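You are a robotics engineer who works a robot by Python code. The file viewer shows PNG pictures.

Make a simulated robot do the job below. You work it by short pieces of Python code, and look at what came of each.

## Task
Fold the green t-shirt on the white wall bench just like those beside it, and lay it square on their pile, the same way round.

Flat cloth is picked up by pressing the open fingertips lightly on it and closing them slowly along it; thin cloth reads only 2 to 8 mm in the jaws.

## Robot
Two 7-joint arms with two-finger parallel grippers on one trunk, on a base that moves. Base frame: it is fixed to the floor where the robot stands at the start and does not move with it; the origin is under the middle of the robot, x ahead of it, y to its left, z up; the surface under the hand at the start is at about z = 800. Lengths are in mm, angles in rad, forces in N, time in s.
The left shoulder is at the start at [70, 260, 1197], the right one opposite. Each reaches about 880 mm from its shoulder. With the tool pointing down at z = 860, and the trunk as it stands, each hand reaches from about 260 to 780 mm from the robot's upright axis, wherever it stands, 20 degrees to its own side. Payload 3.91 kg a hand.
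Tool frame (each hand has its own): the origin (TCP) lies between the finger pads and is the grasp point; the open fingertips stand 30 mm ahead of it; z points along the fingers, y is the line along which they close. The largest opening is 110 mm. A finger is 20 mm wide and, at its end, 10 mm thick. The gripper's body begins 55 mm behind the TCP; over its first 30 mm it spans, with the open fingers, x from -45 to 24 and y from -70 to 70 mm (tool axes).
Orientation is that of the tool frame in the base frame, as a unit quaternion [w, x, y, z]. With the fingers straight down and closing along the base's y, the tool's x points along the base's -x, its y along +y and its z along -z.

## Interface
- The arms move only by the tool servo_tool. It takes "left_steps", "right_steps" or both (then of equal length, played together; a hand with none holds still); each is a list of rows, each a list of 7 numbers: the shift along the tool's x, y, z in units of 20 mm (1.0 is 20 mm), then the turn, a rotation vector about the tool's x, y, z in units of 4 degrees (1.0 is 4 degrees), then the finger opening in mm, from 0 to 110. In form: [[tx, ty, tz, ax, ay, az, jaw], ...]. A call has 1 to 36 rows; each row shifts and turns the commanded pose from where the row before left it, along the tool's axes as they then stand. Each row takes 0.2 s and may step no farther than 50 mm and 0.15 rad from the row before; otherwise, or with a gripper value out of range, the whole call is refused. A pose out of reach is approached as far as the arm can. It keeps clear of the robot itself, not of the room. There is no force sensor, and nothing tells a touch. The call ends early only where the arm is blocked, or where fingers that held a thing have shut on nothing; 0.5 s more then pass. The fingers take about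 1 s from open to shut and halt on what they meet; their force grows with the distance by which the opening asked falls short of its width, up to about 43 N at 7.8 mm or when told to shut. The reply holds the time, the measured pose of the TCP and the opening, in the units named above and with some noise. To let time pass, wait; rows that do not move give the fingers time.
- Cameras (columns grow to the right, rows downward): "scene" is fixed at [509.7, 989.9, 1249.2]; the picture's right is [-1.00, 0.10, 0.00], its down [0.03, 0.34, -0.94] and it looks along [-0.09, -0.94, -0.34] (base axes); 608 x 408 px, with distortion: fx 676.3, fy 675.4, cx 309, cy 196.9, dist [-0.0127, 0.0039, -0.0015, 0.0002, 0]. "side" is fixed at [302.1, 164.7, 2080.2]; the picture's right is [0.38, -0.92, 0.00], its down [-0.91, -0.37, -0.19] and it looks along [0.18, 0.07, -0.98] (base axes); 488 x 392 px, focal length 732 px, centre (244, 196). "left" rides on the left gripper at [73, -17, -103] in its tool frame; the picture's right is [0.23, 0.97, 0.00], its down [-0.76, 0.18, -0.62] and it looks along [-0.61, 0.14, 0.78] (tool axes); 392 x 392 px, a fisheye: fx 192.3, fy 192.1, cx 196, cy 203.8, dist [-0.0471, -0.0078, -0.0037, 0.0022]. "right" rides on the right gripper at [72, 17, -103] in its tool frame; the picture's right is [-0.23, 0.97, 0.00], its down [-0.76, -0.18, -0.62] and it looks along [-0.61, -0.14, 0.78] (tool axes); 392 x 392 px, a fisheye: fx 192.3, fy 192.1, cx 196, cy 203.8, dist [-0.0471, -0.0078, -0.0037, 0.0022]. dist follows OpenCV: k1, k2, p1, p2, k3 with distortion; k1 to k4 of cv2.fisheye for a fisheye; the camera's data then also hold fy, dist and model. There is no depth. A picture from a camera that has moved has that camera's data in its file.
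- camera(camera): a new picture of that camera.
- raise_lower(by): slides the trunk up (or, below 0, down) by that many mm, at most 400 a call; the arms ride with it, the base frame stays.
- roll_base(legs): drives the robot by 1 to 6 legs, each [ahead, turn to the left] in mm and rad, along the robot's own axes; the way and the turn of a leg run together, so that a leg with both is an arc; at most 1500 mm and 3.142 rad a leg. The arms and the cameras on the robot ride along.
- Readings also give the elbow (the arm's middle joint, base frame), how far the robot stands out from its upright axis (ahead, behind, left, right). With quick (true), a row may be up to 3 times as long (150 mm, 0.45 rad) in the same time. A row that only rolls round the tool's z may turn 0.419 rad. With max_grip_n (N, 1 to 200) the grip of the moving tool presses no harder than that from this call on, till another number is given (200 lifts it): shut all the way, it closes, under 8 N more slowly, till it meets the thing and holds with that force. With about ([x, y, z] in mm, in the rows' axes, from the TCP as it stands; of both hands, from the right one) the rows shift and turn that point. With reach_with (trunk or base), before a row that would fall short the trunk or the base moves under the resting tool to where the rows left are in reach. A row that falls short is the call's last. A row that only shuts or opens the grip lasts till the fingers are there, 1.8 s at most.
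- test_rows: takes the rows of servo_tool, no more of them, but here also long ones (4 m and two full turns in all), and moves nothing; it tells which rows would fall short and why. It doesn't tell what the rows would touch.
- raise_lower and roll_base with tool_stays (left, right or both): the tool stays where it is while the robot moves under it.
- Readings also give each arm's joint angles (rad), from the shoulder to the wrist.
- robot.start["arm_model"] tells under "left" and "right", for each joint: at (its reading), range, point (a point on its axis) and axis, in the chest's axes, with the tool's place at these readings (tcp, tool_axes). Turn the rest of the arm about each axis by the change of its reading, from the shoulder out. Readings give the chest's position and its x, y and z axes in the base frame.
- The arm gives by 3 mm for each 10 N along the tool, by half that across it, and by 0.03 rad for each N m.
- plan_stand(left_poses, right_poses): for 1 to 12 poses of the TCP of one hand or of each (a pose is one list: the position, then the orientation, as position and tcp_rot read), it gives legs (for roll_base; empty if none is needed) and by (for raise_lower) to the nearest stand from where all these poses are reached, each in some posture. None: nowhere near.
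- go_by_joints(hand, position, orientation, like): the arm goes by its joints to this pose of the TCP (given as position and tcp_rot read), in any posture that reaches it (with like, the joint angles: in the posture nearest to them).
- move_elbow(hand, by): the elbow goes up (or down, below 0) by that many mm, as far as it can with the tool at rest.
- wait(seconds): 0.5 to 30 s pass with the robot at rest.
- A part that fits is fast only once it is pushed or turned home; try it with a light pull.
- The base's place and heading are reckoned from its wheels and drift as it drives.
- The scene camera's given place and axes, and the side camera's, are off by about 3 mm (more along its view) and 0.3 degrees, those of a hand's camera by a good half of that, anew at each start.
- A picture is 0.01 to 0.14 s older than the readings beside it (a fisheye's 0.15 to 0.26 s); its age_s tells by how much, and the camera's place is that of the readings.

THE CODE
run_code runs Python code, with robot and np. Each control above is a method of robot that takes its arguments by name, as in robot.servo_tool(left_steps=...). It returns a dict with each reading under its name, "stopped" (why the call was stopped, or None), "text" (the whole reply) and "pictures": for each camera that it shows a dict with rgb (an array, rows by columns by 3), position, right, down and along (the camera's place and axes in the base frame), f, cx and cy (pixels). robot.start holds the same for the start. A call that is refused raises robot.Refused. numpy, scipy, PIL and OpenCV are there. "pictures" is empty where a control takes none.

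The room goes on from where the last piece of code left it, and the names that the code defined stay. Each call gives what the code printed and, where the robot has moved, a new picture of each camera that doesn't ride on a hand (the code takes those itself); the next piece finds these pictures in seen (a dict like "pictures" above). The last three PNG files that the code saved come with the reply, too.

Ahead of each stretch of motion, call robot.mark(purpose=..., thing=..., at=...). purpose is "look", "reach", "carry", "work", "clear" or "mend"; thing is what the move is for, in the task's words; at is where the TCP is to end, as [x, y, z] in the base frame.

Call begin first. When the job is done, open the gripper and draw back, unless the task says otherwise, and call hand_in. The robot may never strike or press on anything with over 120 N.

Request:
begin()

```text
The code runs in /workdir/runs/start0.
t: 0.0
left_position: [342.9, 476.8, 1142.6]
left_tcp_rot: [0.001, -0.001, 1.0, 0.0]
left_gripper_width: 110.0
left_joint angles: [-0.026, 2.241, 0.194, 2.176, -1.255, 0.62, 2.356]
left_elbow: [107.0, 553.0, 1436.0]
right_position: [315.7, 33.0, 1141.8]
right_tcp_rot: [-0.001, 0.002, 1.0, 0.002]
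right_gripper_width: 110.0
right_joint angles: [2.234, -0.051, -1.464, 2.04, -1.281, 0.609, -2.489]
right_elbow: [365.0, -210.0, 1432.0]
trunk travel left (down, up): [-707.0, 233.0]
robot x, y, heading: [2.9, 0.7, 0.0]
stands out: [450.0, 280.0, 640.0, 320.0]
chest position: [0.1, 0.3, 1197.0]
chest axes: [[1.0, 0.0, -0.0001], [0.0, 1.0, -0.0002], [0.0001, 0.0002, 1.0]]
at 0 s; pictures: scene, side
```

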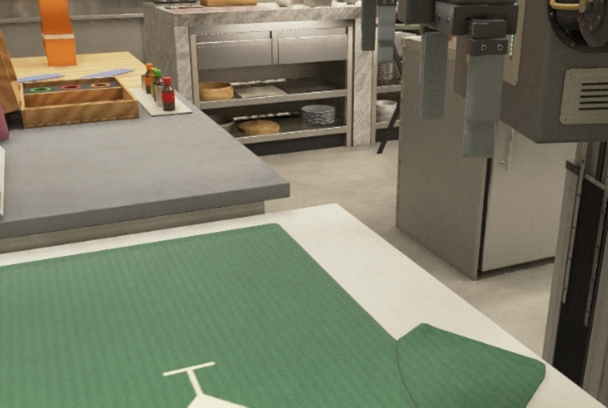

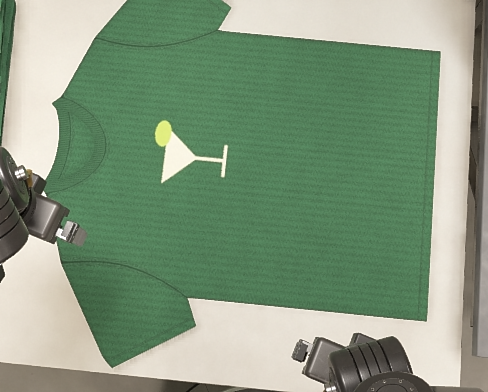

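```python
from PIL import Image
import cv2, os, json
print(robot.start.keys())
P={}
for c in ['left','right','side','scene']:
    r=robot.camera(camera=c)
    p=r['pictures'][c]; P[c]=p
    print(c,{k:v for k,v in p.items() if k!='rgb'})
def up(a,s=2): return cv2.resize(a,None,fx=s,fy=s,interpolation=cv2.INTER_CUBIC)
Image.fromarray(up(P['left']['rgb'],2.5)).save('l.png')
Image.fromarray(up(P['right']['rgb'],2.5)).save('r.png')
Image.fromarray(up(P['side']['rgb'],2.5)).save('s.png')
print(robot.start['arm_model'])
print(robot.start['text'])
```

```text
dict_keys(['stopped', 'text', 't', 'left_position', 'left_tcp_rot', 'left_gripper_width', 'left_joint angles', 'left_elbow', 'right_position', 'right_tcp_rot', 'right_gripper_width', 'right_joint angles', 'right_elbow', 'trunk travel left (down, up)', 'robot x, y, heading', 'stands out', 'chest position', 'chest axes', 'pictures', 'arm_model'])
left {'position': array([ 270.8,  460.2, 1246.3]), 'right': array([-0.2288,  0.9735, -0.0017]), 'down': array([0.7589, 0.1795, 0.6259]), 'along': array([ 0.6095,  0.1419, -0.7799]), 'f': 192.3, 'cx': 196.0, 'cy': 203.8, 'fy': 192.1, 'dist': array([-0.0471, -0.0078, -0.0037,  0.0022]), 'model': 'fisheye', 'age_s': 0.216}
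right {'position': array([ 244. ,   49.7, 1244.9]), 'right': array([0.2311, 0.9729, 0.0015]), 'down': array([ 0.7613, -0.1818,  0.6225]), 'along': array([ 0.6059, -0.1427, -0.7826]), 'f': 192.3, 'cx': 196.0, 'cy': 203.8, 'fy': 192.1, 'dist': array([-0.0471, -0.0078, -0.0037,  0.0022]), 'model': 'fisheye', 'age_s': 0.189}
side {'position': array([ 302.1,  164.7, 2080.2]), 'right': array([ 0.3805, -0.9248,  0.    ]), 'down': array([-0.9077, -0.3735, -0.1915]), 'along': array([ 0.1771,  0.0729, -0.9815]), 'f': 731.5, 'cx': 244.0, 'cy': 196.0, 'age_s': 0.015}
scene {'position': array([ 509.7,  989.9, 1249.2]), 'right': array([-0.9951,  0.0989,  0.    ]), 'down': array([ 0.0333,  0.3352, -0.9416]), 'along': array([-0.0932, -0.937 , -0.3368]), 'f': 676.3, 'cx': 309.0, 'cy': 196.9, 'fy': 675.4, 'dist': array([-0.0127,  0.0039, -0.0015,  0.0002,  0.    ]), 'model': 'radial', 'age_s': 0.015}
{'left': {'at': [-0.02601, 2.2417, 0.19303, 2.1759, -1.25524, 0.61907, 2.35689], 'range': [[-1.15192, 2.96706], [-0.40143, 2.56563], [-2.56563, 2.56563], [0.03491, 2.51327], [-1.46608, 1.46608], [-2.00713, 2.00713], [-3.00197, 3.00197]], 'point': [[69.9, 187.5, 0.1], [69.9, 259.9, 0.1], [71.7, 348.8, 70.7], [106.5, 552.5, 239.3], [310.2, 444.2, 199.0], [342.1, 476.1, 136.0], [342.2, 476.1, 81.0]], 'axis': [[0.0, -1.0, -0.0002], [0.9997, 0.0, -0.026], [-0.0161, -0.7831, -0.6217], [0.1719, 0.6103, -0.7733], [-0.5736, -0.5761, -0.5822], [-0.708, 0.7062, -0.0014], [-0.0027, -0.0008, 1.0]], 'slides': [False, False, False, False, False, False, False], 'tcp': [342.6, 476.2, -54.0], 'tool_axes': [[-1.0, -0.002, -0.0027], [-0.002, 1.0, 0.0008], [0.0027, 0.0008, -1.0]]}, 'right': {'at': [2.23437, -0.04974, -1.4652, 2.04029, -1.28037, 0.60877, -2.48936], 'range': [[-1.15192, 2.96706], [-0.40143, 2.56563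], [-2.56563, 2.56563], [0.03491, 2.51327], [-1.46608, 1.46608], [-2.00713, 2.00713], [-3.00197, 3.00197]], 'point': [[69.9, -188.1, 0.0], [69.9, -260.4, 0.0], [159.2, -254.8, 69.9], [364.3, -210.8, 234.5], [280.5, 4.8, 198.6], [315.7, 31.8, 135.0], [315.7, 32.0, 80.0]], 'axis': [[0.0, -1.0, -0.0002], [0.6161, 0.0002, -0.7877], [0.7867, 0.0497, 0.6153], [-0.6085, -0.1055, 0.7865], [0.6545, 0.4937, 0.5726], [-0.6041, 0.7969, 0.0036], [-0.0015, 0.0034, -1.0]], 'slides': [False, False, False, False, False, False, False], 'tcp': [315.5, 32.4, -55.0], 'tool_axes': [[-1.0, 0.0035, 0.0015], [0.0035, 1.0, 0.0034], [-0.0015, 0.0034, -1.0]]}}
t: 0.0
left_position: [342.9, 476.8, 1142.6]
left_tcp_rot: [0.001, -0.001, 1.0, 0.0]
left_gripper_width: 110.0
left_joint angles: [-0.026, 2.241, 0.194, 2.176, -1.255, 0.62, 2.356]
left_elbow: [107.0, 553.0, 1436.0]
right_position: [315.7, 33.0, 1141.8]
right_tcp_rot: [-0.001, 0.002, 1.0, 0.002]
right_gripper_width: 110.0
right_joint angles: [2.234, -0.051, -1.464, 2.04, -1.281, 0.609, -2.489]
right_elbow: [365.0, -210.0, 1432.0]
trunk travel left (down, up): [-707.0, 233.0]
robot x, y, heading: [2.9, 0.7, 0.0]
stands out: [450.0, 280.0, 640.0, 320.0]
chest position: [0.1, 0.3, 1197.0]
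chest axes: [[1.0, 0.0, -0.0001], [0.0, 1.0, -0.0002], [0.0001, 0.0002, 1.0]]
at 0 s; pictures: l.png, r.png, s.png
```

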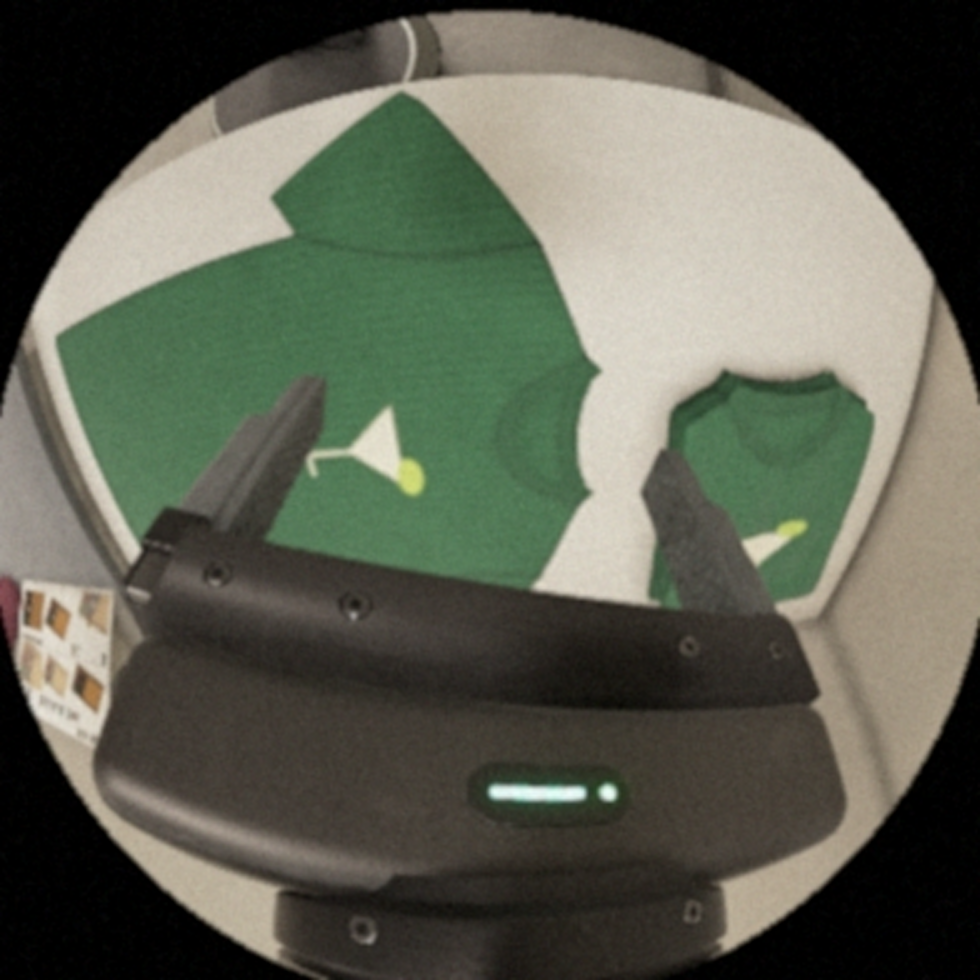

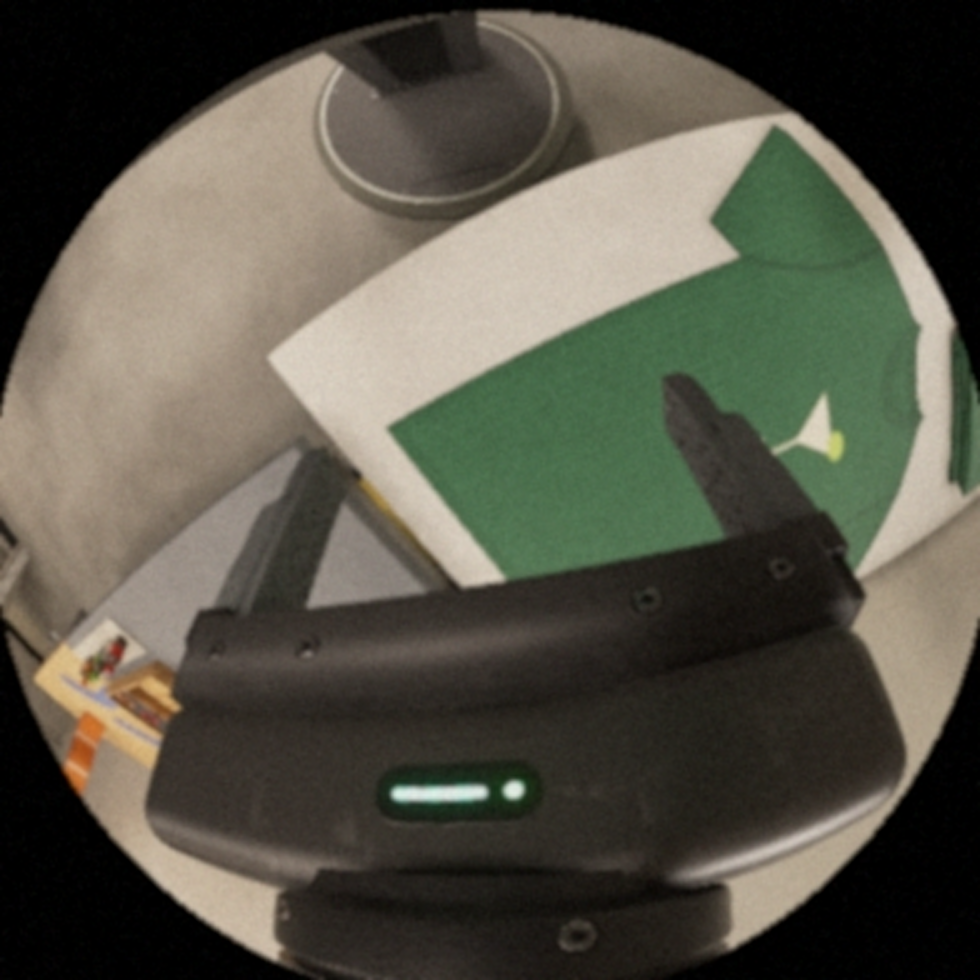

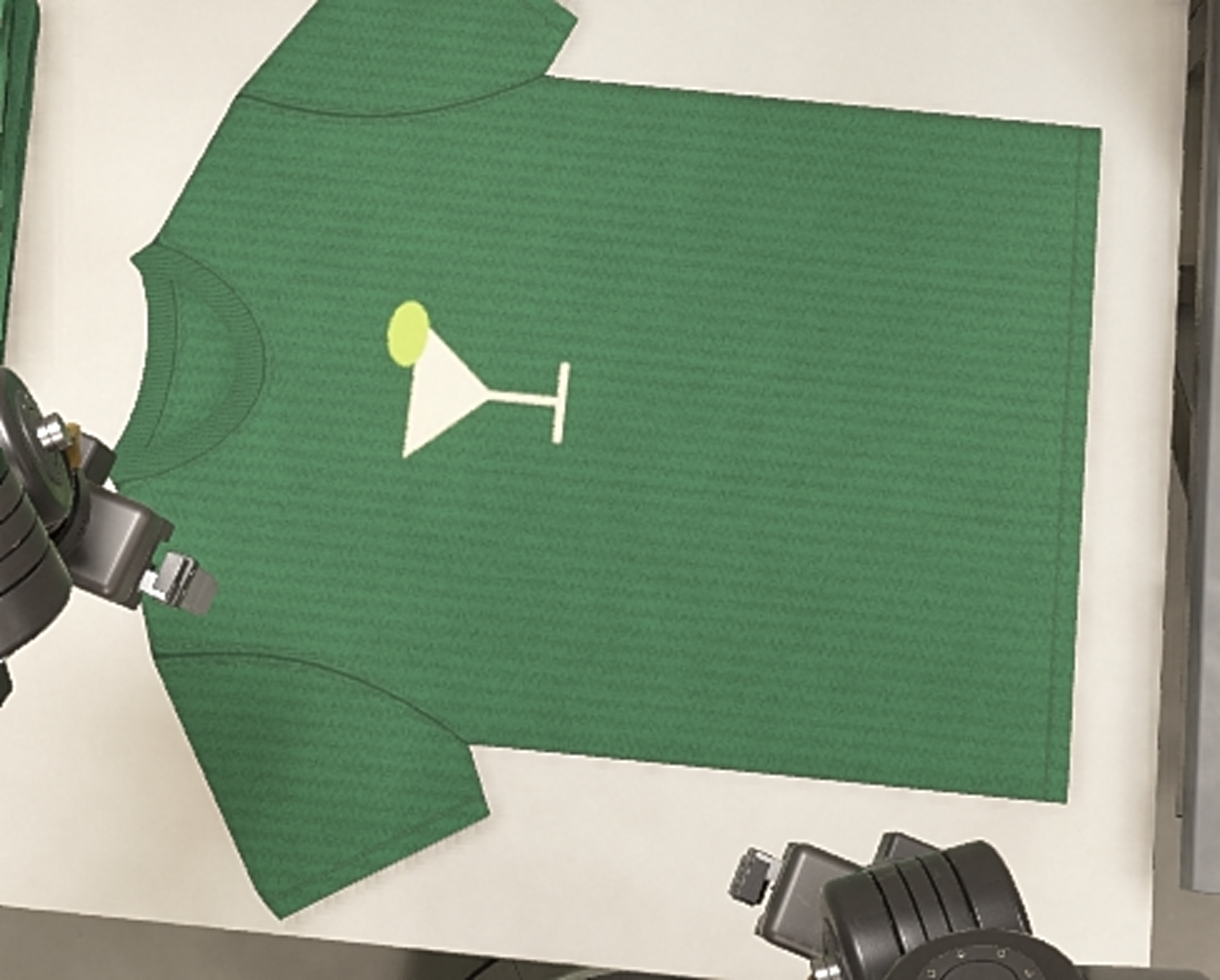

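```python
def proj(p,X):
    X=np.asarray(X,float); d=X-p['position']
    x=d@p['right']; y=d@p['down']; z=d@p['along']
    fx=p['f']; fy=p.get('fy',fx); m=p.get('model')
    if m=='fisheye':
        r=np.hypot(x,y)+1e-9; th=np.arctan2(r,z); k=p['dist']
        td=th*(1+k[0]*th**2+k[1]*th**4+k[2]*th**6+k[3]*th**8)
        u=fx*td*x/r+p['cx']; v=fy*td*y/r+p['cy']
        bad=th>1.45
    else:
        bad=z<=1
        z=np.where(bad,1,z); a=x/z;b=y/z
        if m=='radial':
            k=p['dist']; r2=a*a+b*b; s=1+k[0]*r2+k[1]*r2**2+k[4]*r2**3
            a,b=a*s+2*k[2]*a*b+k[3]*(r2+2*a*a), b*s+k[2]*(r2+2*b*b)+2*k[3]*a*b
        u=fx*a+p['cx']; v=fy*b+p['cy']
    u=np.where(bad,-1e4,u); v=np.where(bad,-1e4,v)
    return np.stack([u,v],-1)
def ray(p,uv):
    u,v=uv; fx=p['f']; fy=p.get('fy',fx); m=p.get('model')
    a=(u-p['cx'])/fx; b=(v-p['cy'])/fy
    if m=='fisheye':
        td=np.hypot(a,b)+1e-12; th=td; k=p['dist']
        for i in range(30): th=td/(1+k[0]*th**2+k[1]*th**4+k[2]*th**6+k[3]*th**8)
        d=np.array([np.sin(th)*a/td,np.sin(th)*b/td,np.cos(th)])
    elif m=='radial':
        q=cv2.undistortPoints(np.array([[[u,v]]],float),np.array([[fx,0,p['cx']],[0,fy,p['cy']],[0,0,1]]),p['dist'])[0,0]
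        d=np.array([q[0],q[1],1])
    else: d=np.array([a,b,1])
    d=d[0]*p['right']+d[1]*p['down']+d[2]*p['along']
    return d/np.linalg.norm(d)
def hit(p,uv,z=800):
    d=ray(p,uv); return p['position']+d*(z-p['position'][2])/d[2]
def tri(obs):
    A=np.zeros((3,3));b=np.zeros(3)
    for p,uv in obs:
        d=ray(p,uv); M=np.eye(3)-np.outer(d,d); A+=M;b+=M@p['position']
    X=np.linalg.solve(A,b)
    return X,[np.round(proj(p,X)-uv,1) for p,uv in obs]
def ortho(p,z=800,xr=(-100,1100),yr=(-400,1300),s=0.7,grid=100):
    xs=np.arange(xr[1],xr[0],-1/s); ys=np.arange(yr[1],yr[0],-1/s)
    Y,X=np.meshgrid(ys,xs); uv=proj(p,np.stack([X,Y,np.full_like(X,z)],-1)).astype(np.float32)
    im=cv2.remap(p['rgb'],uv[...,0],uv[...,1],cv2.INTER_CUBIC)
    if grid:
        for x in range(int(np.ceil(xr[0]/grid))*grid,xr[1]+1,grid):
            r=int((xr[1]-x)*s); cv2.line(im,(0,r),(12,r),(255,0,0),1); cv2.putText(im,str(x),(14,r+4),0,0.4,(255,0,0),1)
            for y in range(int(np.ceil(yr[0]/grid))*grid,yr[1]+1,grid):
                c=int((yr[1]-y)*s); cv2.circle(im,(c,r),1,(255,0,0),-1)
        for y in range(int(np.ceil(yr[0]/grid))*grid,yr[1]+1,grid):
            c=int((yr[1]-y)*s); cv2.putText(im,str(y),(c-12,12),0,0.4,(255,0,0),1)
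    return im
def avg(c,n=8):
    L=[robot.camera(camera=c)['pictures'][c] for i in range(n)]
    p=dict(L[0]); p['rgb']=np.mean([l['rgb'] for l in L],0).round().astype(np.uint8)
    for k in ['position','right','down','along']: p[k]=np.mean([l[k] for l in L],0)
    return p
def save(n,a): Image.fromarray(a).save(n)
P0={c:avg(c) for c in ['left','right','side','scene']}
save('l.png',ortho(P0['left'])); save('s.png',ortho(P0['side'])); save('r.png',ortho(P0['right']))
print(robot.camera(camera='side')['text'])
```

```text
taken
at 0 s; pictures: l.png, s.png, r.png
```

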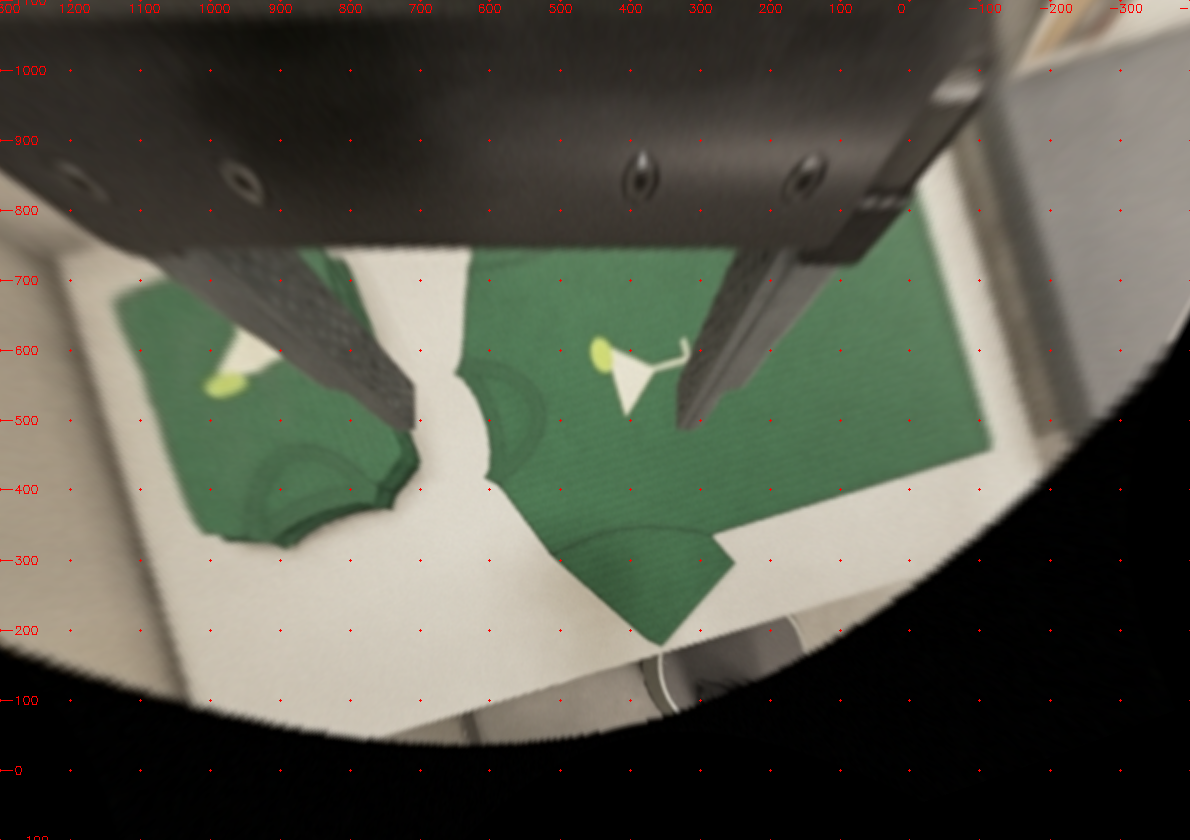

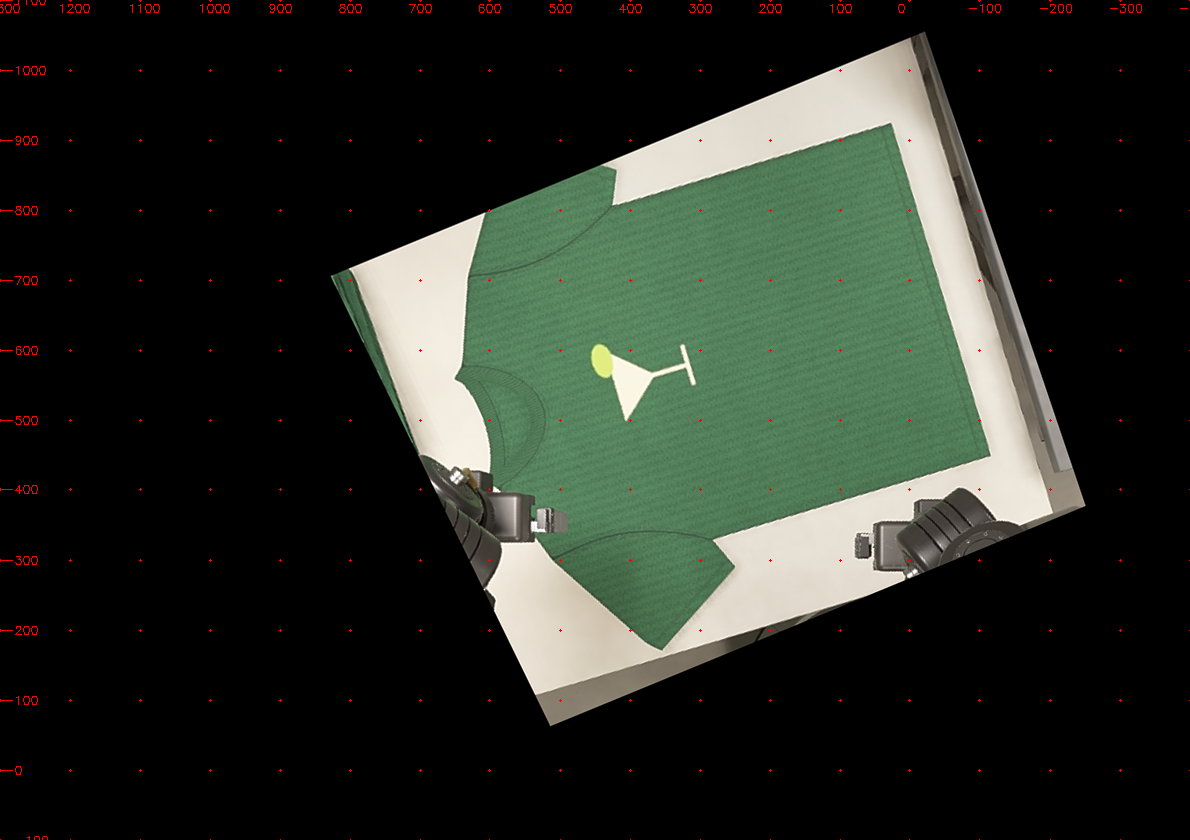

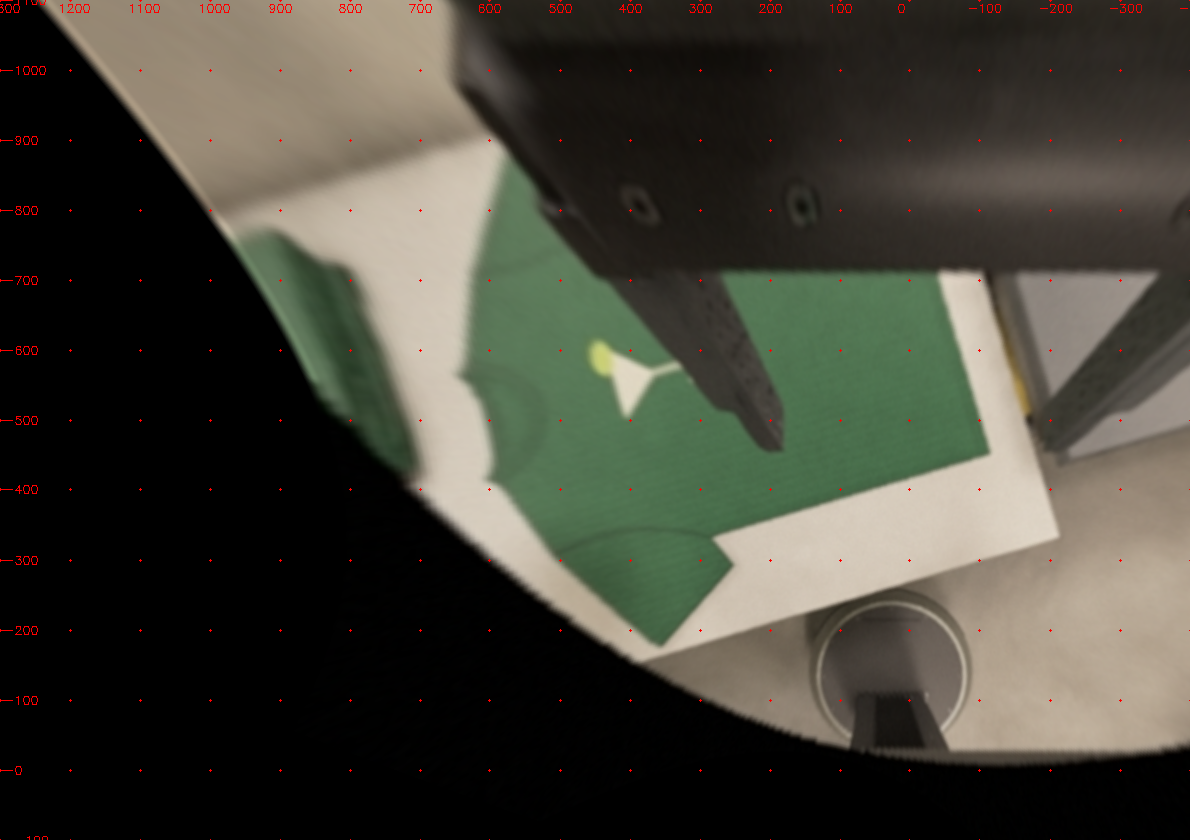

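```python
TH=np.radians(16.6)
def Rz(a): return np.array([[np.cos(a),-np.sin(a),0],[np.sin(a),np.cos(a),0],[0,0,1]])
RB=Rz(TH)
def W(b): return np.asarray(b,float)@RB.T
def B(w): return np.asarray(w,float)@RB
def orthob(p,z=800,ur=(150,1100),vr=(-350,1050),s=0.85,grid=100,col=(255,0,0)):
    us=np.arange(ur[1],ur[0],-1/s); vs=np.arange(vr[1],vr[0],-1/s)
    V,U=np.meshgrid(vs,us); uv=proj(p,W(np.stack([U,V,np.full_like(U,z)],-1))).astype(np.float32)
    im=cv2.remap(p['rgb'],uv[...,0],uv[...,1],cv2.INTER_CUBIC)
    if grid:
        for x in range(int(np.ceil(ur[0]/grid))*grid,ur[1]+1,grid):
            r=int(round((ur[1]-x)*s)); cv2.putText(im,str(x),(2,r+4),0,0.4,col,1)
            for y in range(int(np.ceil(vr[0]/grid))*grid,vr[1]+1,grid):
                c=int(round((vr[1]-y)*s)); cv2.circle(im,(c,r),1,col,-1)
        for y in range(int(np.ceil(vr[0]/grid))*grid,vr[1]+1,grid):
            c=int(round((vr[1]-y)*s)); cv2.putText(im,str(y),(c-12,12),0,0.4,col,1)
    return im
def gam(a,g=0.7): return (255*(a/255.)**g).astype(np.uint8)
P0['left']=avg('left',24);P0['right']=avg('right',16)
save('s.png',orthob(P0['side'],ur=(200,1100),vr=(-350,650),s=1.2))
save('l.png',gam(up(P0['left']['rgb'][130:270,240:380],7)))
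save('r.png',gam(orthob(P0['left'],z=850,ur=(450,1100),vr=(450,1000),s=1.6,grid=50)))
```

```text
at 0 s; pictures: s.png, l.png, r.png
```

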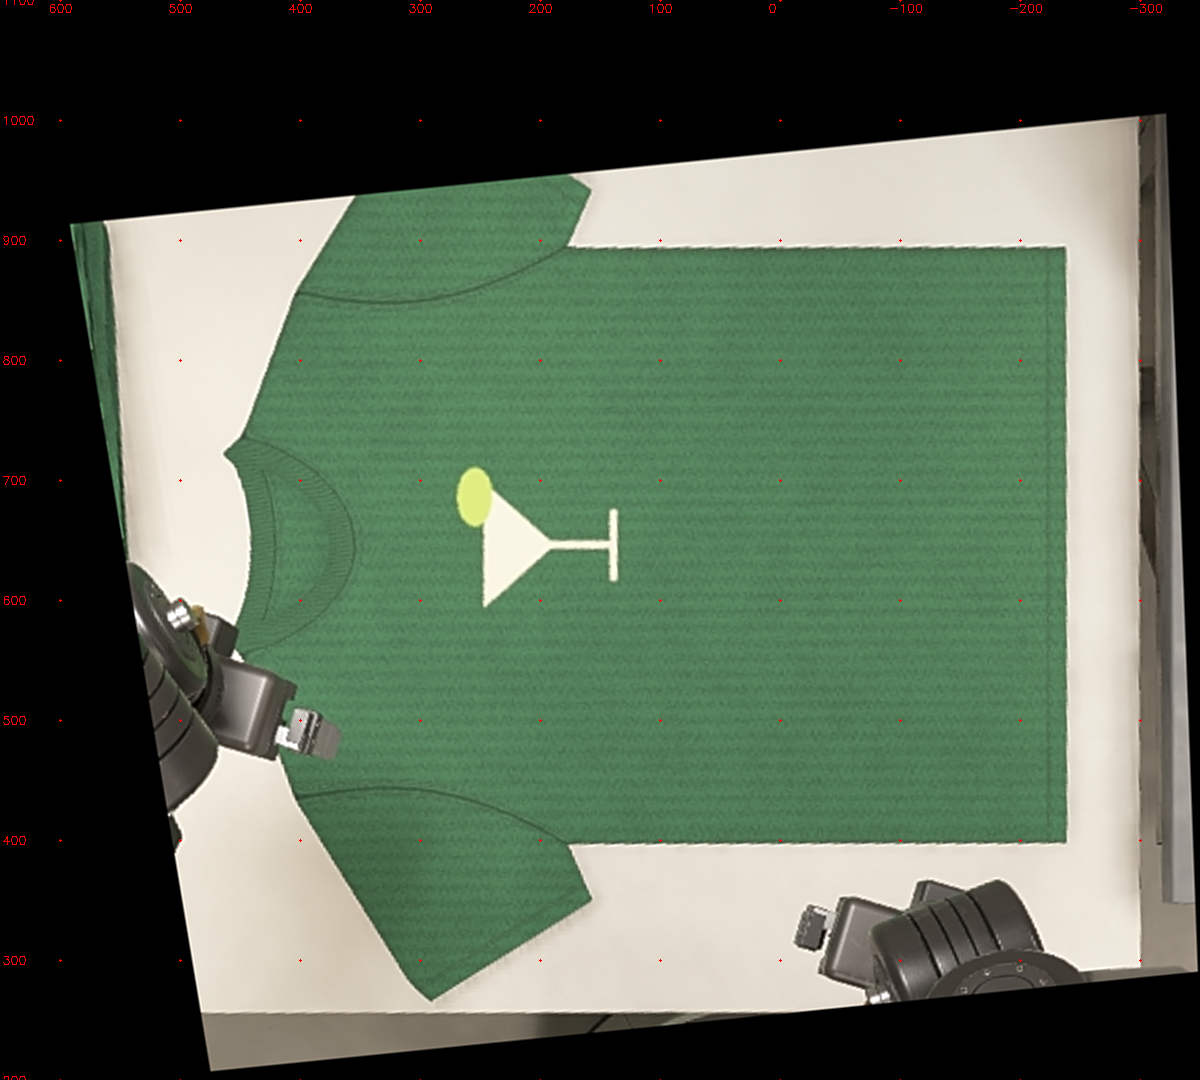

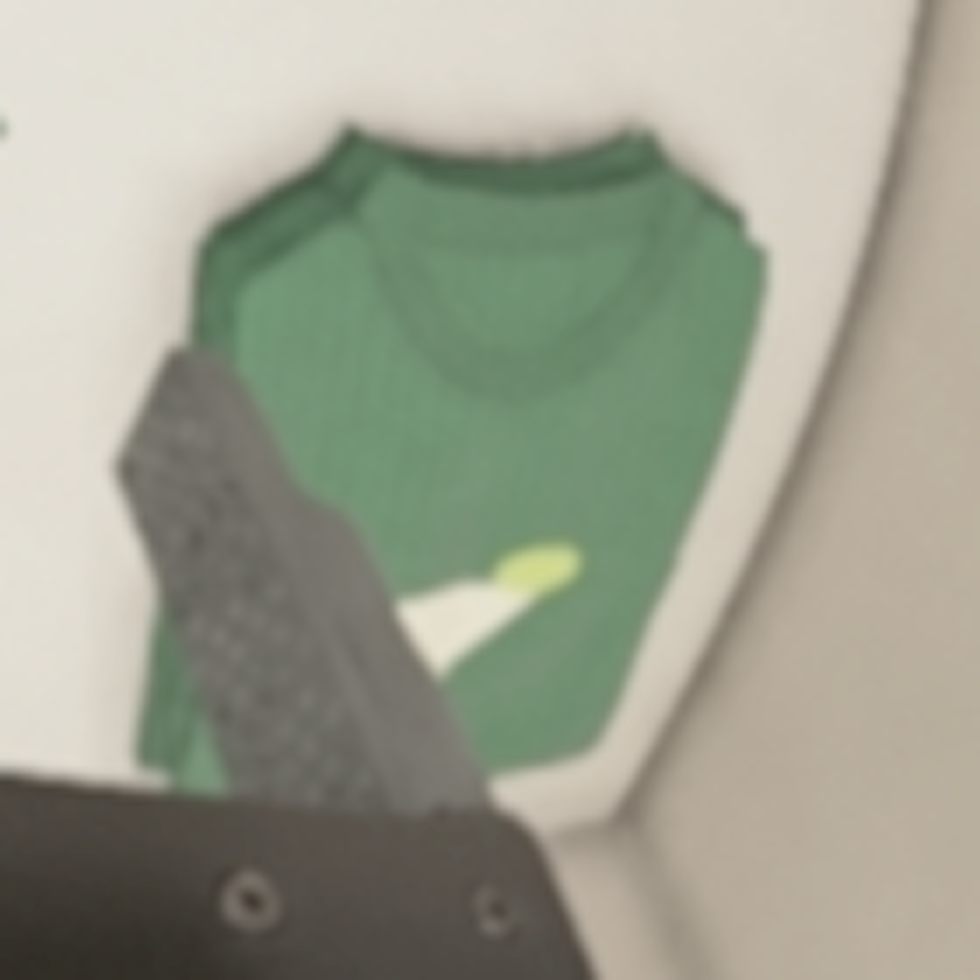

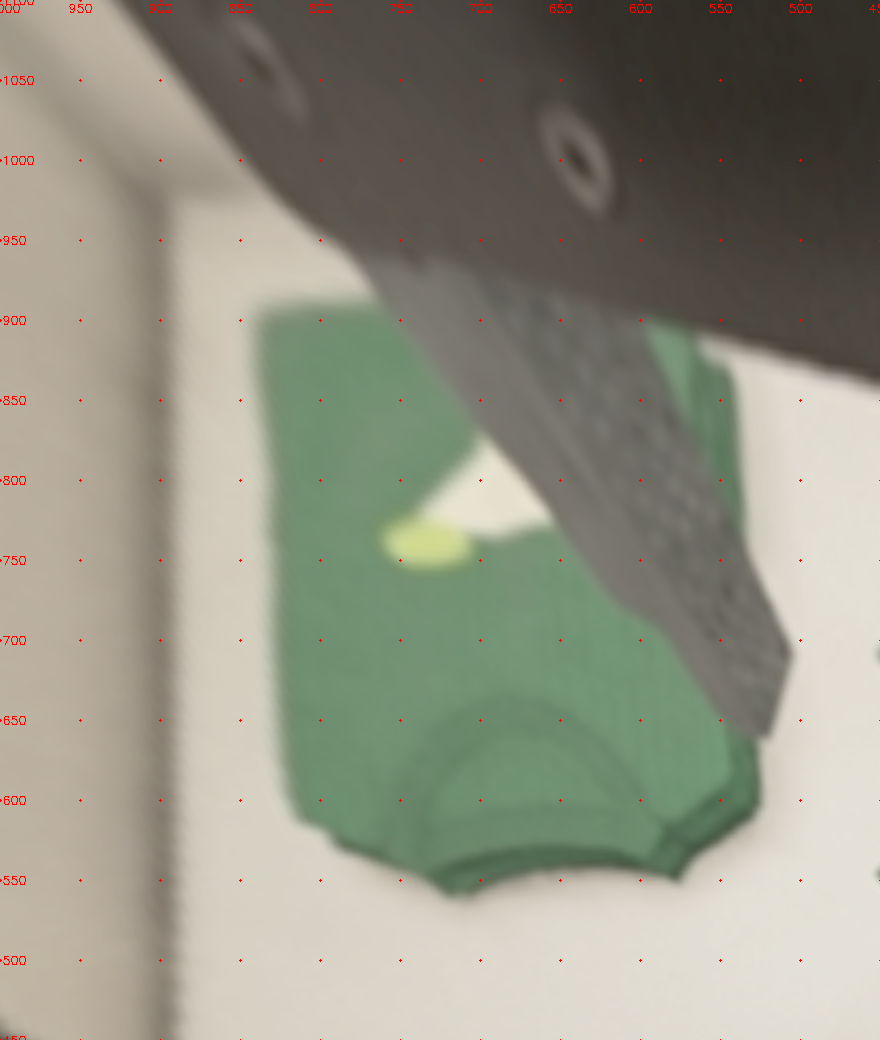

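```python
P0['side']=avg('side',16)
save('s.png',gam(cv2.resize(P0['side']['rgb'][0:160,0:40],None,fx=16,fy=6,interpolation=cv2.INTER_CUBIC),0.6))
save('r.png',gam(up(P0['right']['rgb'][115:215,350:392],10),0.6))
save('l.png',gam(up(P0['scene']['rgb'],2),0.8))
```

```text
at 0 s; pictures: s.png, r.png, l.png
```

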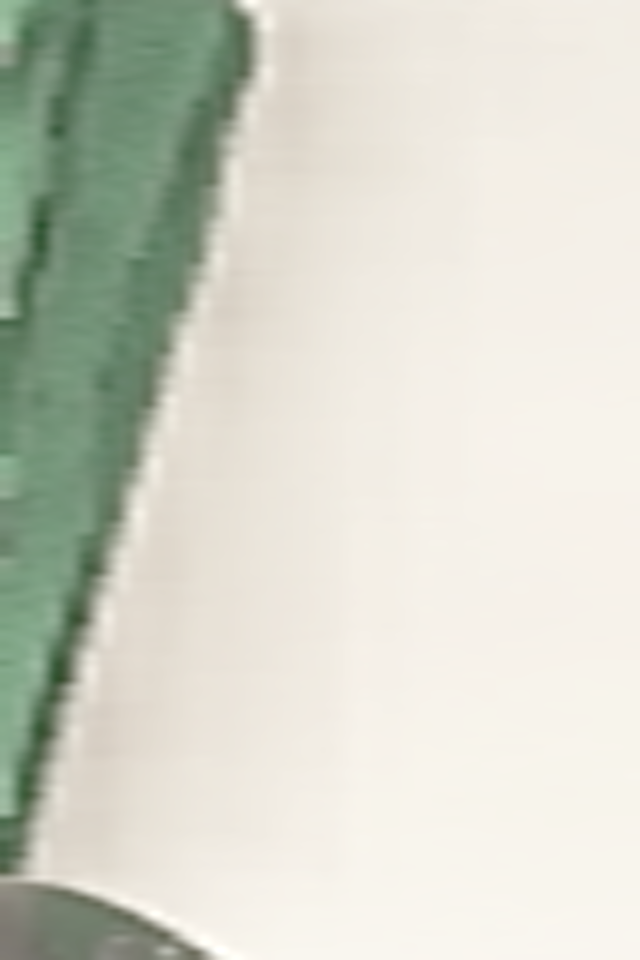

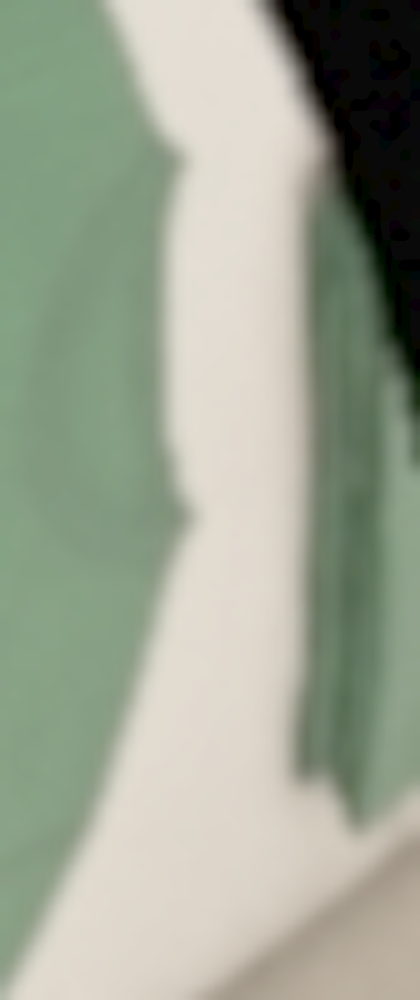

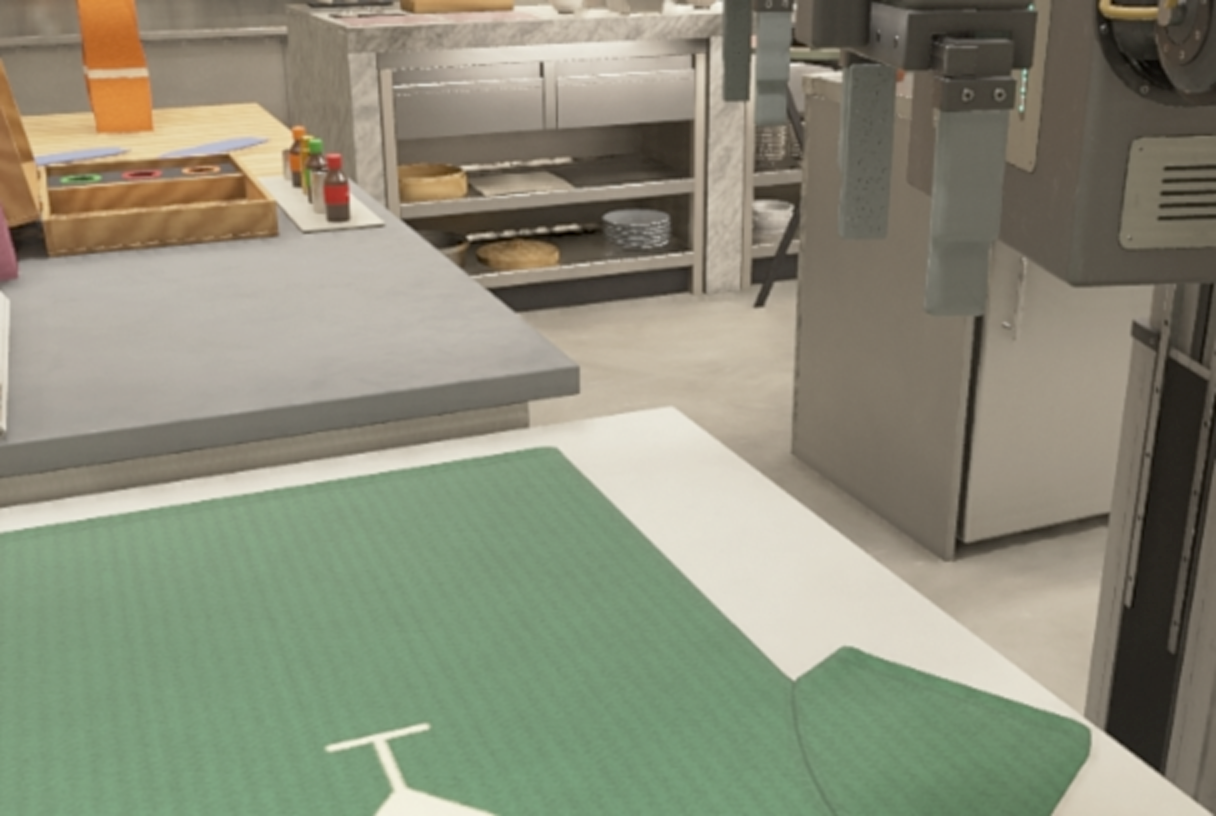

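```python
import time
from scipy.spatial.transform import Rotation as Rot
from scipy.optimize import least_squares
# lime centroid in several cameras
def lime(p,near,z,rad=25):
    uv=proj(p,W([near[0],near[1],z])); a=p['rgb'].astype(float)
    Y,X=np.mgrid[:a.shape[0],:a.shape[1]]
    m=(np.hypot(X-uv[0],Y-uv[1])<rad)&(a[...,0]>140)&(a[...,1]-a[...,2]>55)
    return np.array([X[m].mean(),Y[m].mean()]),m.sum()
obs=[]
for c in ['side','left','right']:
    uv,n=lime(P0[c],(686,254),802); print(c,uv,n,B(hit(P0[c],uv,802))); obs.append((P0[c],uv))
X,e=tri(obs); print(B(X),e)
print('hem corner',[ (B(t[0]),t[1]) for t in [tri([(P0['side'],np.array([1067,803])/2.5-0.3),(P0['scene'],np.array([556,447])/2-0.25),(P0['right'],np.array([387,428])/2.5-.3),(P0['left'],np.array([56,338])/2.5-.3)])]])
print('bench corner',[ (B(t[0]),t[1]) for t in [tri([(P0['scene'],np.array([674,406])/2-0.25),(P0['right'],np.array([267,357])/2.5-.3)])]])
print('counter corner',[ (B(t[0]),t[1]) for t in [tri([(P0['scene'],np.array([579,367])/2-0.25),(P0['side'],np.array([1181,890])/2.5-.3)])]])
for uv in [(1075,284),(1000,240),(1035,160),(1160,285),(1090,700)]:
    d=ray(P0['scene'],np.array(uv)/2); 
    for y in (150,100,0): print(uv,y,(P0['scene']['position']+d*(y-989.9)/d[1]).round())
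AM=robot.start['arm_model']
def fk(hand,q,full=False):
    m=AM[hand]; R=np.eye(3); t=np.zeros(3); pts=[];axs=[]
    for i in range(7):
        a=np.array(m['axis'][i]); a=a/np.linalg.norm(a); p=np.array(m['point'][i])
        pts.append(R@p+t); axs.append(R@a)
        Ri=Rot.from_rotvec(a*(q[i]-m['at'][i])).as_matrix()
        t=R@(p-Ri@p)+t; R=R@Ri
    pos=R@np.array(m['tcp'])+t; Rt=R@np.array(m['tool_axes']).T
    return (pos,Rt,np.array(pts),np.array(axs)) if full else (pos,Rt)
for h in ['left','right']:
    pos,Rt,pts,axs=fk(h,np.zeros(7),True); print(h,pos.round(),'\n',Rt.round(2),'\n',pts.round(),'\n',axs.round(2))
```

```text
side [162.81395349 132.95639535] 344 [685.66933487 254.57326611 802.        ]
left [163.725 190.375] 120 [692.71634315 253.28908119 802.        ]
right [333.58928571 178.08928571] 56 [687.55984171 252.52040756 802.        ]
[687.71279012 253.62418912 803.53498915] [array([ 0.5, -1.3]), array([-0.2, -1.2]), array([0.5, 0.2])]
hem corner [(array([ 403.05597963, -237.52659929,  803.30715567]), [array([-0.1, -2.9]), array([0.7, 1.2]), array([0.1, 0.8]), array([-0.6, -1.3])])]
bench corner [(array([ 260.90955391, -298.18258018,  802.90350841]), [array([1. , 0.3]), array([0. , 0.7])])]
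counter corner [(array([ 351.30860591, -305.74292119,  851.47660405]), [array([2.6, 0.3]), array([ 1.3, -2.6])])]
(1075, 284) 150 [ 119.  150. 1014.]
(1075, 284) 100 [  96.  100. 1000.]
(1075, 284) 0 [ 50.  -0. 972.]
(1000, 240) 150 [ 174.  150. 1046.]
(1000, 240) 100 [ 154.  100. 1033.]
(1000, 240) 0 [ 114.   -0. 1009.]
(1035, 160) 150 [ 156.  150. 1098.]
(1035, 160) 100 [ 135.  100. 1089.]
(1035, 160) 0 [  93.   -0. 1071.]
(1160, 285) 150 [  60.  150. 1012.]
(1160, 285) 100 [ 33. 100. 998.]
(1160, 285) 0 [-21.   0. 970.]
(1090, 700) 150 [ 69. 150. 689.]
(1090, 700) 100 [ 42. 100. 656.]
(1090, 700) 0 [-10.  -0. 589.]
left [  70.  260. -878.] 
 [[-1. -0. -0.]
 [-0.  1.  0.]
 [ 0.  0. -1.]] 
 [[  70.  188.    0.]
 [  70.  260.    0.]
 [  70.  260. -113.]
 [ 101.  260. -378.]
 [  70.  260. -610.]
 [  70.  260. -688.]
 [  70.  260. -743.]] 
 [[ 0. -1. -0.]
 [ 1. -0.  0.]
 [ 0. -0.  1.]
 [ 0. -1. -0.]
 [ 1.  0.  0.]
 [ 0. -1. -0.]
 [ 0. -0.  1.]]
right [  70. -260. -878.] 
 [[-1.  0.  0.]
 [ 0.  1.  0.]
 [-0.  0. -1.]] 
 [[  70. -188.    0.]
 [  70. -260.   -0.]
 [  70. -260. -114.]
 [ 101. -260. -378.]
 [  70. -260. -610.]
 [  70. -260. -688.]
 [  70. -260. -743.]] 
 [[ 0. -1. -0.]
 [-1.  0. -0.]
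 [ 0.  0. -1.]
 [-0. -1. -0.]
 [-1.  0. -0.]
 [-0. -1. -0.]
 [ 0.  0. -1.]]
at 0 s; pictures: none, as the robot has not moved
```

```python
R0=np.diag([-1.,1,-1])
def Ry(a): return Rot.from_rotvec([0,a,0]).as_matrix()
def Rx(a): return Rot.from_rotvec([a,0,0]).as_matrix()
rad=np.radians
def ori(psi,tu=0,tv=0):
    "bench-frame tool orientation: yaw psi, fingers leaning to +u by tu, to +v by tv (deg)"
    return Rot.from_rotvec([rad(tv),-rad(tu),0]).as_matrix()@Rz(rad(psi))@R0
LIM={h:np.array(AM[h]['range']) for h in AM}
_A={h:(np.array(AM[h]['axis'])/np.linalg.norm(AM[h]['axis'],axis=1)[:,None],np.array(AM[h]['point']),np.array(AM[h]['at']),np.array(AM[h]['tcp']),Rot.from_matrix(np.array(AM[h]['tool_axes']).T).as_matrix()) for h in AM}
def rodr(a,t):
    K=np.array([[0,-a[2],a[1]],[a[2],0,-a[0]],[-a[1],a[0],0]]); return np.eye(3)+np.sin(t)*K+(1-np.cos(t))*K@K
def fk(hand,q,full=False):
    A,Pp,at,tcp,TA=_A[hand]; R=np.eye(3); t=np.zeros(3); pts=np.zeros((7,3));axs=np.zeros((7,3))
    for i in range(7):
        pts[i]=R@Pp[i]+t; axs[i]=R@A[i]
        Ri=rodr(A[i],q[i]-at[i]); t=R@(Pp[i]-Ri@Pp[i])+t; R=R@Ri
    return (R@tcp+t,R@TA,pts,axs) if full else (R@tcp+t,R@TA)
def ik(hand,pos,R,q0,it=60,center=0.0):
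    q=np.array(q0,float); lo,hi=LIM[hand].T; lo=lo+0.03;hi=hi-0.03
    for k in range(it):
        p,Rt,pts,axs=fk(hand,q,True)
        e=np.r_[(pos-p)/300,cv2.Rodrigues(R@Rt.T)[0].ravel()]
        if np.linalg.norm(e)<1e-3 and (center==0 or k>3): break
        J=np.r_[np.cross(axs,p-pts).T/300,axs.T]
        w=np.ones(7)
        for rep in range(2):
            Jw=J*w; Ji=Jw.T@np.linalg.inv(Jw@Jw.T+1e-3*np.eye(6)); dq=w*(Ji@e)
            if center and k<3:
                x=(q-(lo+hi)/2)/((hi-lo)/2); g=-center*x**5; dq+=w*(g-Ji@(Jw@g))
            b=((q<=lo+1e-6)&(dq<0))|((q>=hi-1e-6)&(dq>0))
            if not b.any(): break
            w[b]=0
        dq*=min(1,0.4/(np.abs(dq).max()+1e-9)); q=np.clip(q+dq,lo,hi)
    return q,np.linalg.norm(e)
def tochest(base,pb,Rb):
    u,v,hd,z=base; Rh=Rz(rad(hd)); return Rh.T@(np.array(pb,float)-[u,v,z]),Rh.T@Rb
rng=np.random.default_rng(0)
def sols(hand,base,pb,Rb,n=30):
    p,R=tochest(base,pb,Rb); out=[]
    for i in range(n):
        q,e=ik(hand,p,R,rng.uniform(*LIM[hand].T))
        if e<2e-3:
            el=fk(hand,q,True)[2][3]; el=Rz(rad(base[2]))@el+[base[0],base[1],base[3]]
            out.append((q,el,np.min(np.minimum(q-LIM[hand][:,0],LIM[hand][:,1]-q))))
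    return out
def show(hand,base,pb,Rb,name=''):
    s=sols(hand,base,pb,Rb)
    if not s: print(name,hand,pb,'NONE'); return
    b=max(s,key=lambda x:x[2]); ez=[x[1][2] for x in s]
    print(name,hand,pb,len(s),'best',b[0].round(2),'el',b[1].round(),'marg %.2f'%b[2],'elz %.0f..%.0f'%(min(ez),max(ez)))
np.set_printoptions(suppress=True,linewidth=160)
base=(130,100,0,1197)
for psi in (-90,90):
  for h,v in (('left',410),('right',-220)):
    print('psi',psi,h)
    for u,z,t in [(783,830,0),(800,1100,20),(900,1360,70),(650,1080,45),(380,825,30),(380,825,0),(860,830,0)]:
        show(h,base,(u,v,z),ori(psi,t),str(t))
r=robot.test_rows(left_steps=[[-10,0,10,0,0,0,60]]); print(r)
```

```text
psi -90 left
0 left (783, 410, 830) 7 best [ 1.5   0.37 -1.9   0.83 -1.26  0.18  0.51] el [ 562.  468. 1161.] marg 0.21 elz 946..1220
20 left (800, 410, 1100) 10 best [ 2.14  0.51 -2.17  1.39 -1.12  0.27  0.89] el [ 498.  522. 1367.] marg 0.35 elz 1316..1411
70 left (900, 410, 1360) 23 best [ 1.42  0.1   0.19  1.3  -0.81 -1.49 -0.97] el [ 576.  404. 1171.] marg 0.50 elz 1154..1482
45 left (650, 410, 1080) 10 best [-0.81  2.33  0.86  2.39 -1.04 -0.51  1.44] el [ 415.  617. 1375.] marg 0.13 elz 1293..1473
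30 left (380, 410, 825) NONE
0 left (380, 410, 825) NONE
0 left (860, 410, 830) 4 best [ 1.23  0.02  0.08  0.18  0.41 -1.4  -2.02] el [ 567.  371. 1100.] marg 0.15 elz 1100..1113
psi -90 right
0 right (783, -220, 830) 12 best [ 1.59 -0.15  2.19  0.94  1.06  0.37 -0.87] el [ 578. -127. 1187.] marg 0.25 elz 946..1220
20 right (800, -220, 1100) 3 best [ 1.95 -0.36  1.75  1.3   1.41  0.07 -0.95] el [ 541.  -57. 1326.] marg 0.04 elz 1326..1424
70 right (900, -220, 1360) 24 best [ 1.4   0.07  0.22  1.34 -0.57 -1.52  1.91] el [ 576. -194. 1162.] marg 0.47 elz 1154..1463
45 right (650, -220, 1080) 14 best [ 2.41  0.8  -2.41  2.38 -0.93 -0.51 -1.75] el [ 403. -417. 1389.] marg 0.13 elz 1284..1467
30 right (380, -220, 825) NONE
0 right (380, -220, 825) NONE
0 right (860, -220, 830) 8 best [ 1.12  0.09  0.04  0.42 -0.04 -1.54  1.52] el [ 553. -194. 1061.] marg 0.38 elz 1061..1105
psi 90 left
0 left (783, 410, 830) 14 best [ 1.54  0.36 -2.02  0.88 -1.18  0.26 -2.56] el [ 563.  467. 1171.] marg 0.28 elz 944..1218
20 left (800, 410, 1100) 9 best [ 2.22 -0.27  2.35  1.44  0.91  0.37 -1.18] el [ 509.  282. 1403.] marg 0.14 elz 1312..1407
70 left (900, 410, 1360) 23 best [ 2.24  0.59 -1.87  1.29 -0.86 -0.28 -2.47] el [ 466.  545. 1394.] marg 0.53 elz 1154..1482
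45 left (650, 410, 1080) 14 best [ 2.41  0.75 -2.42  2.39 -0.92 -0.52 -1.71] el [ 410.  604. 1398.] marg 0.13 elz 1293..1449
30 left (380, 410, 825) NONE
0 left (380, 410, 825) NONE
0 left (860, 410, 830) 7 best [ 1.11  0.06  0.03  0.43  0.1  -1.55  1.4 ] el [ 553.  382. 1058.] marg 0.40 elz 1058..1107
psi 90 right
0 right (783, -220, 830) 16 best [ 1.62 -0.14  2.27  0.97  0.99  0.41  2.21] el [ 578. -130. 1194.] marg 0.26 elz 947..1220
20 right (800, -220, 1100) 9 best [ 2.19  0.5  -2.3   1.41 -1.02  0.33  0.92] el [ 491. -320. 1381.] marg 0.27 elz 1320..1424
70 right (900, -220, 1360) 18 best [ 1.39  0.06  0.21  1.35 -0.44 -1.52 -1.34] el [ 577. -188. 1158.] marg 0.46 elz 1153..1453
45 right (650, -220, 1080) 15 best [ 2.39  0.81 -2.37  2.38 -0.96 -0.51  1.39] el [ 404. -420. 1384.] marg 0.13 elz 1298..1449
30 right (380, -220, 825) NONE
0 right (380, -220, 825) NONE
0 right (860, -220, 830) 5 best [ 1.12  0.08  0.04  0.42  0.01 -1.54 -1.67] el [ 553. -192. 1060.] marg 0.39 elz 1060..1104
{'stopped': None, 'text': 'every row is in reach', 'every row is in reach': '', 'pictures': {}}
at 0 s; pictures: scene, side
```

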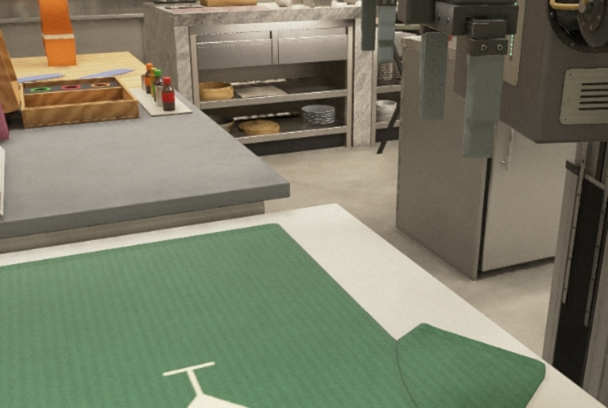

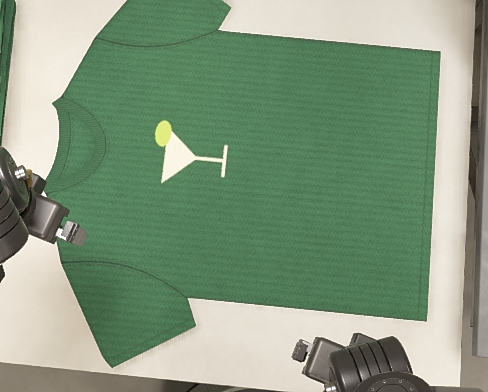

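```python
def st(r):
    global S
    S=r
    x,y,h=r['robot x, y, heading']; b=B([x,y,0])
    print('t',r['t'],'stopped',r['stopped'],'base',b[:2].round(1),round(np.degrees(h-TH),1),'chest z',r['chest position'][2])
    for hd in ('left','right'):
        print(' ',hd,B(r[hd+'_position']).round(1),'jaw',r[hd+'_gripper_width'],'el',B(r[hd+'_elbow']).round(),'q',np.round(r[hd+'_joint angles'],2))
robot.mark(purpose='reach',thing='green t-shirt',at=W([781,405,830]).round().tolist())
r=robot.roll_base(legs=[[0,float(TH+rad(38.5))]]); st(r)
L=avg('left',6);Rr=avg('right',6)
save('l.png',gam(up(L['rgb'],2.5),0.8)); save('r.png',gam(up(Rr['rgb'],2.5),0.8))
print(B(L['position']),B(Rr['position']))
```

```text
t 3.1 stopped None base [-1.4  2.7] 38.0 chest z 1197.0
  left [ -22.6  586.8 1142.6] jaw 110.0 el [-255.  502. 1436.] q [-0.03  2.24  0.19  2.18 -1.25  0.62  2.36]
  right [ 228.7  219.8 1142.1] jaw 110.0 el [ 417.   57. 1432.] q [ 2.23 -0.05 -1.46  2.04 -1.28  0.61 -2.49]
[ -68.74005722  528.98496626 1246.2       ] [ 161.58470175  188.49303478 1245.4       ]
at 3 s; pictures: scene, side, l.png, r.png
```

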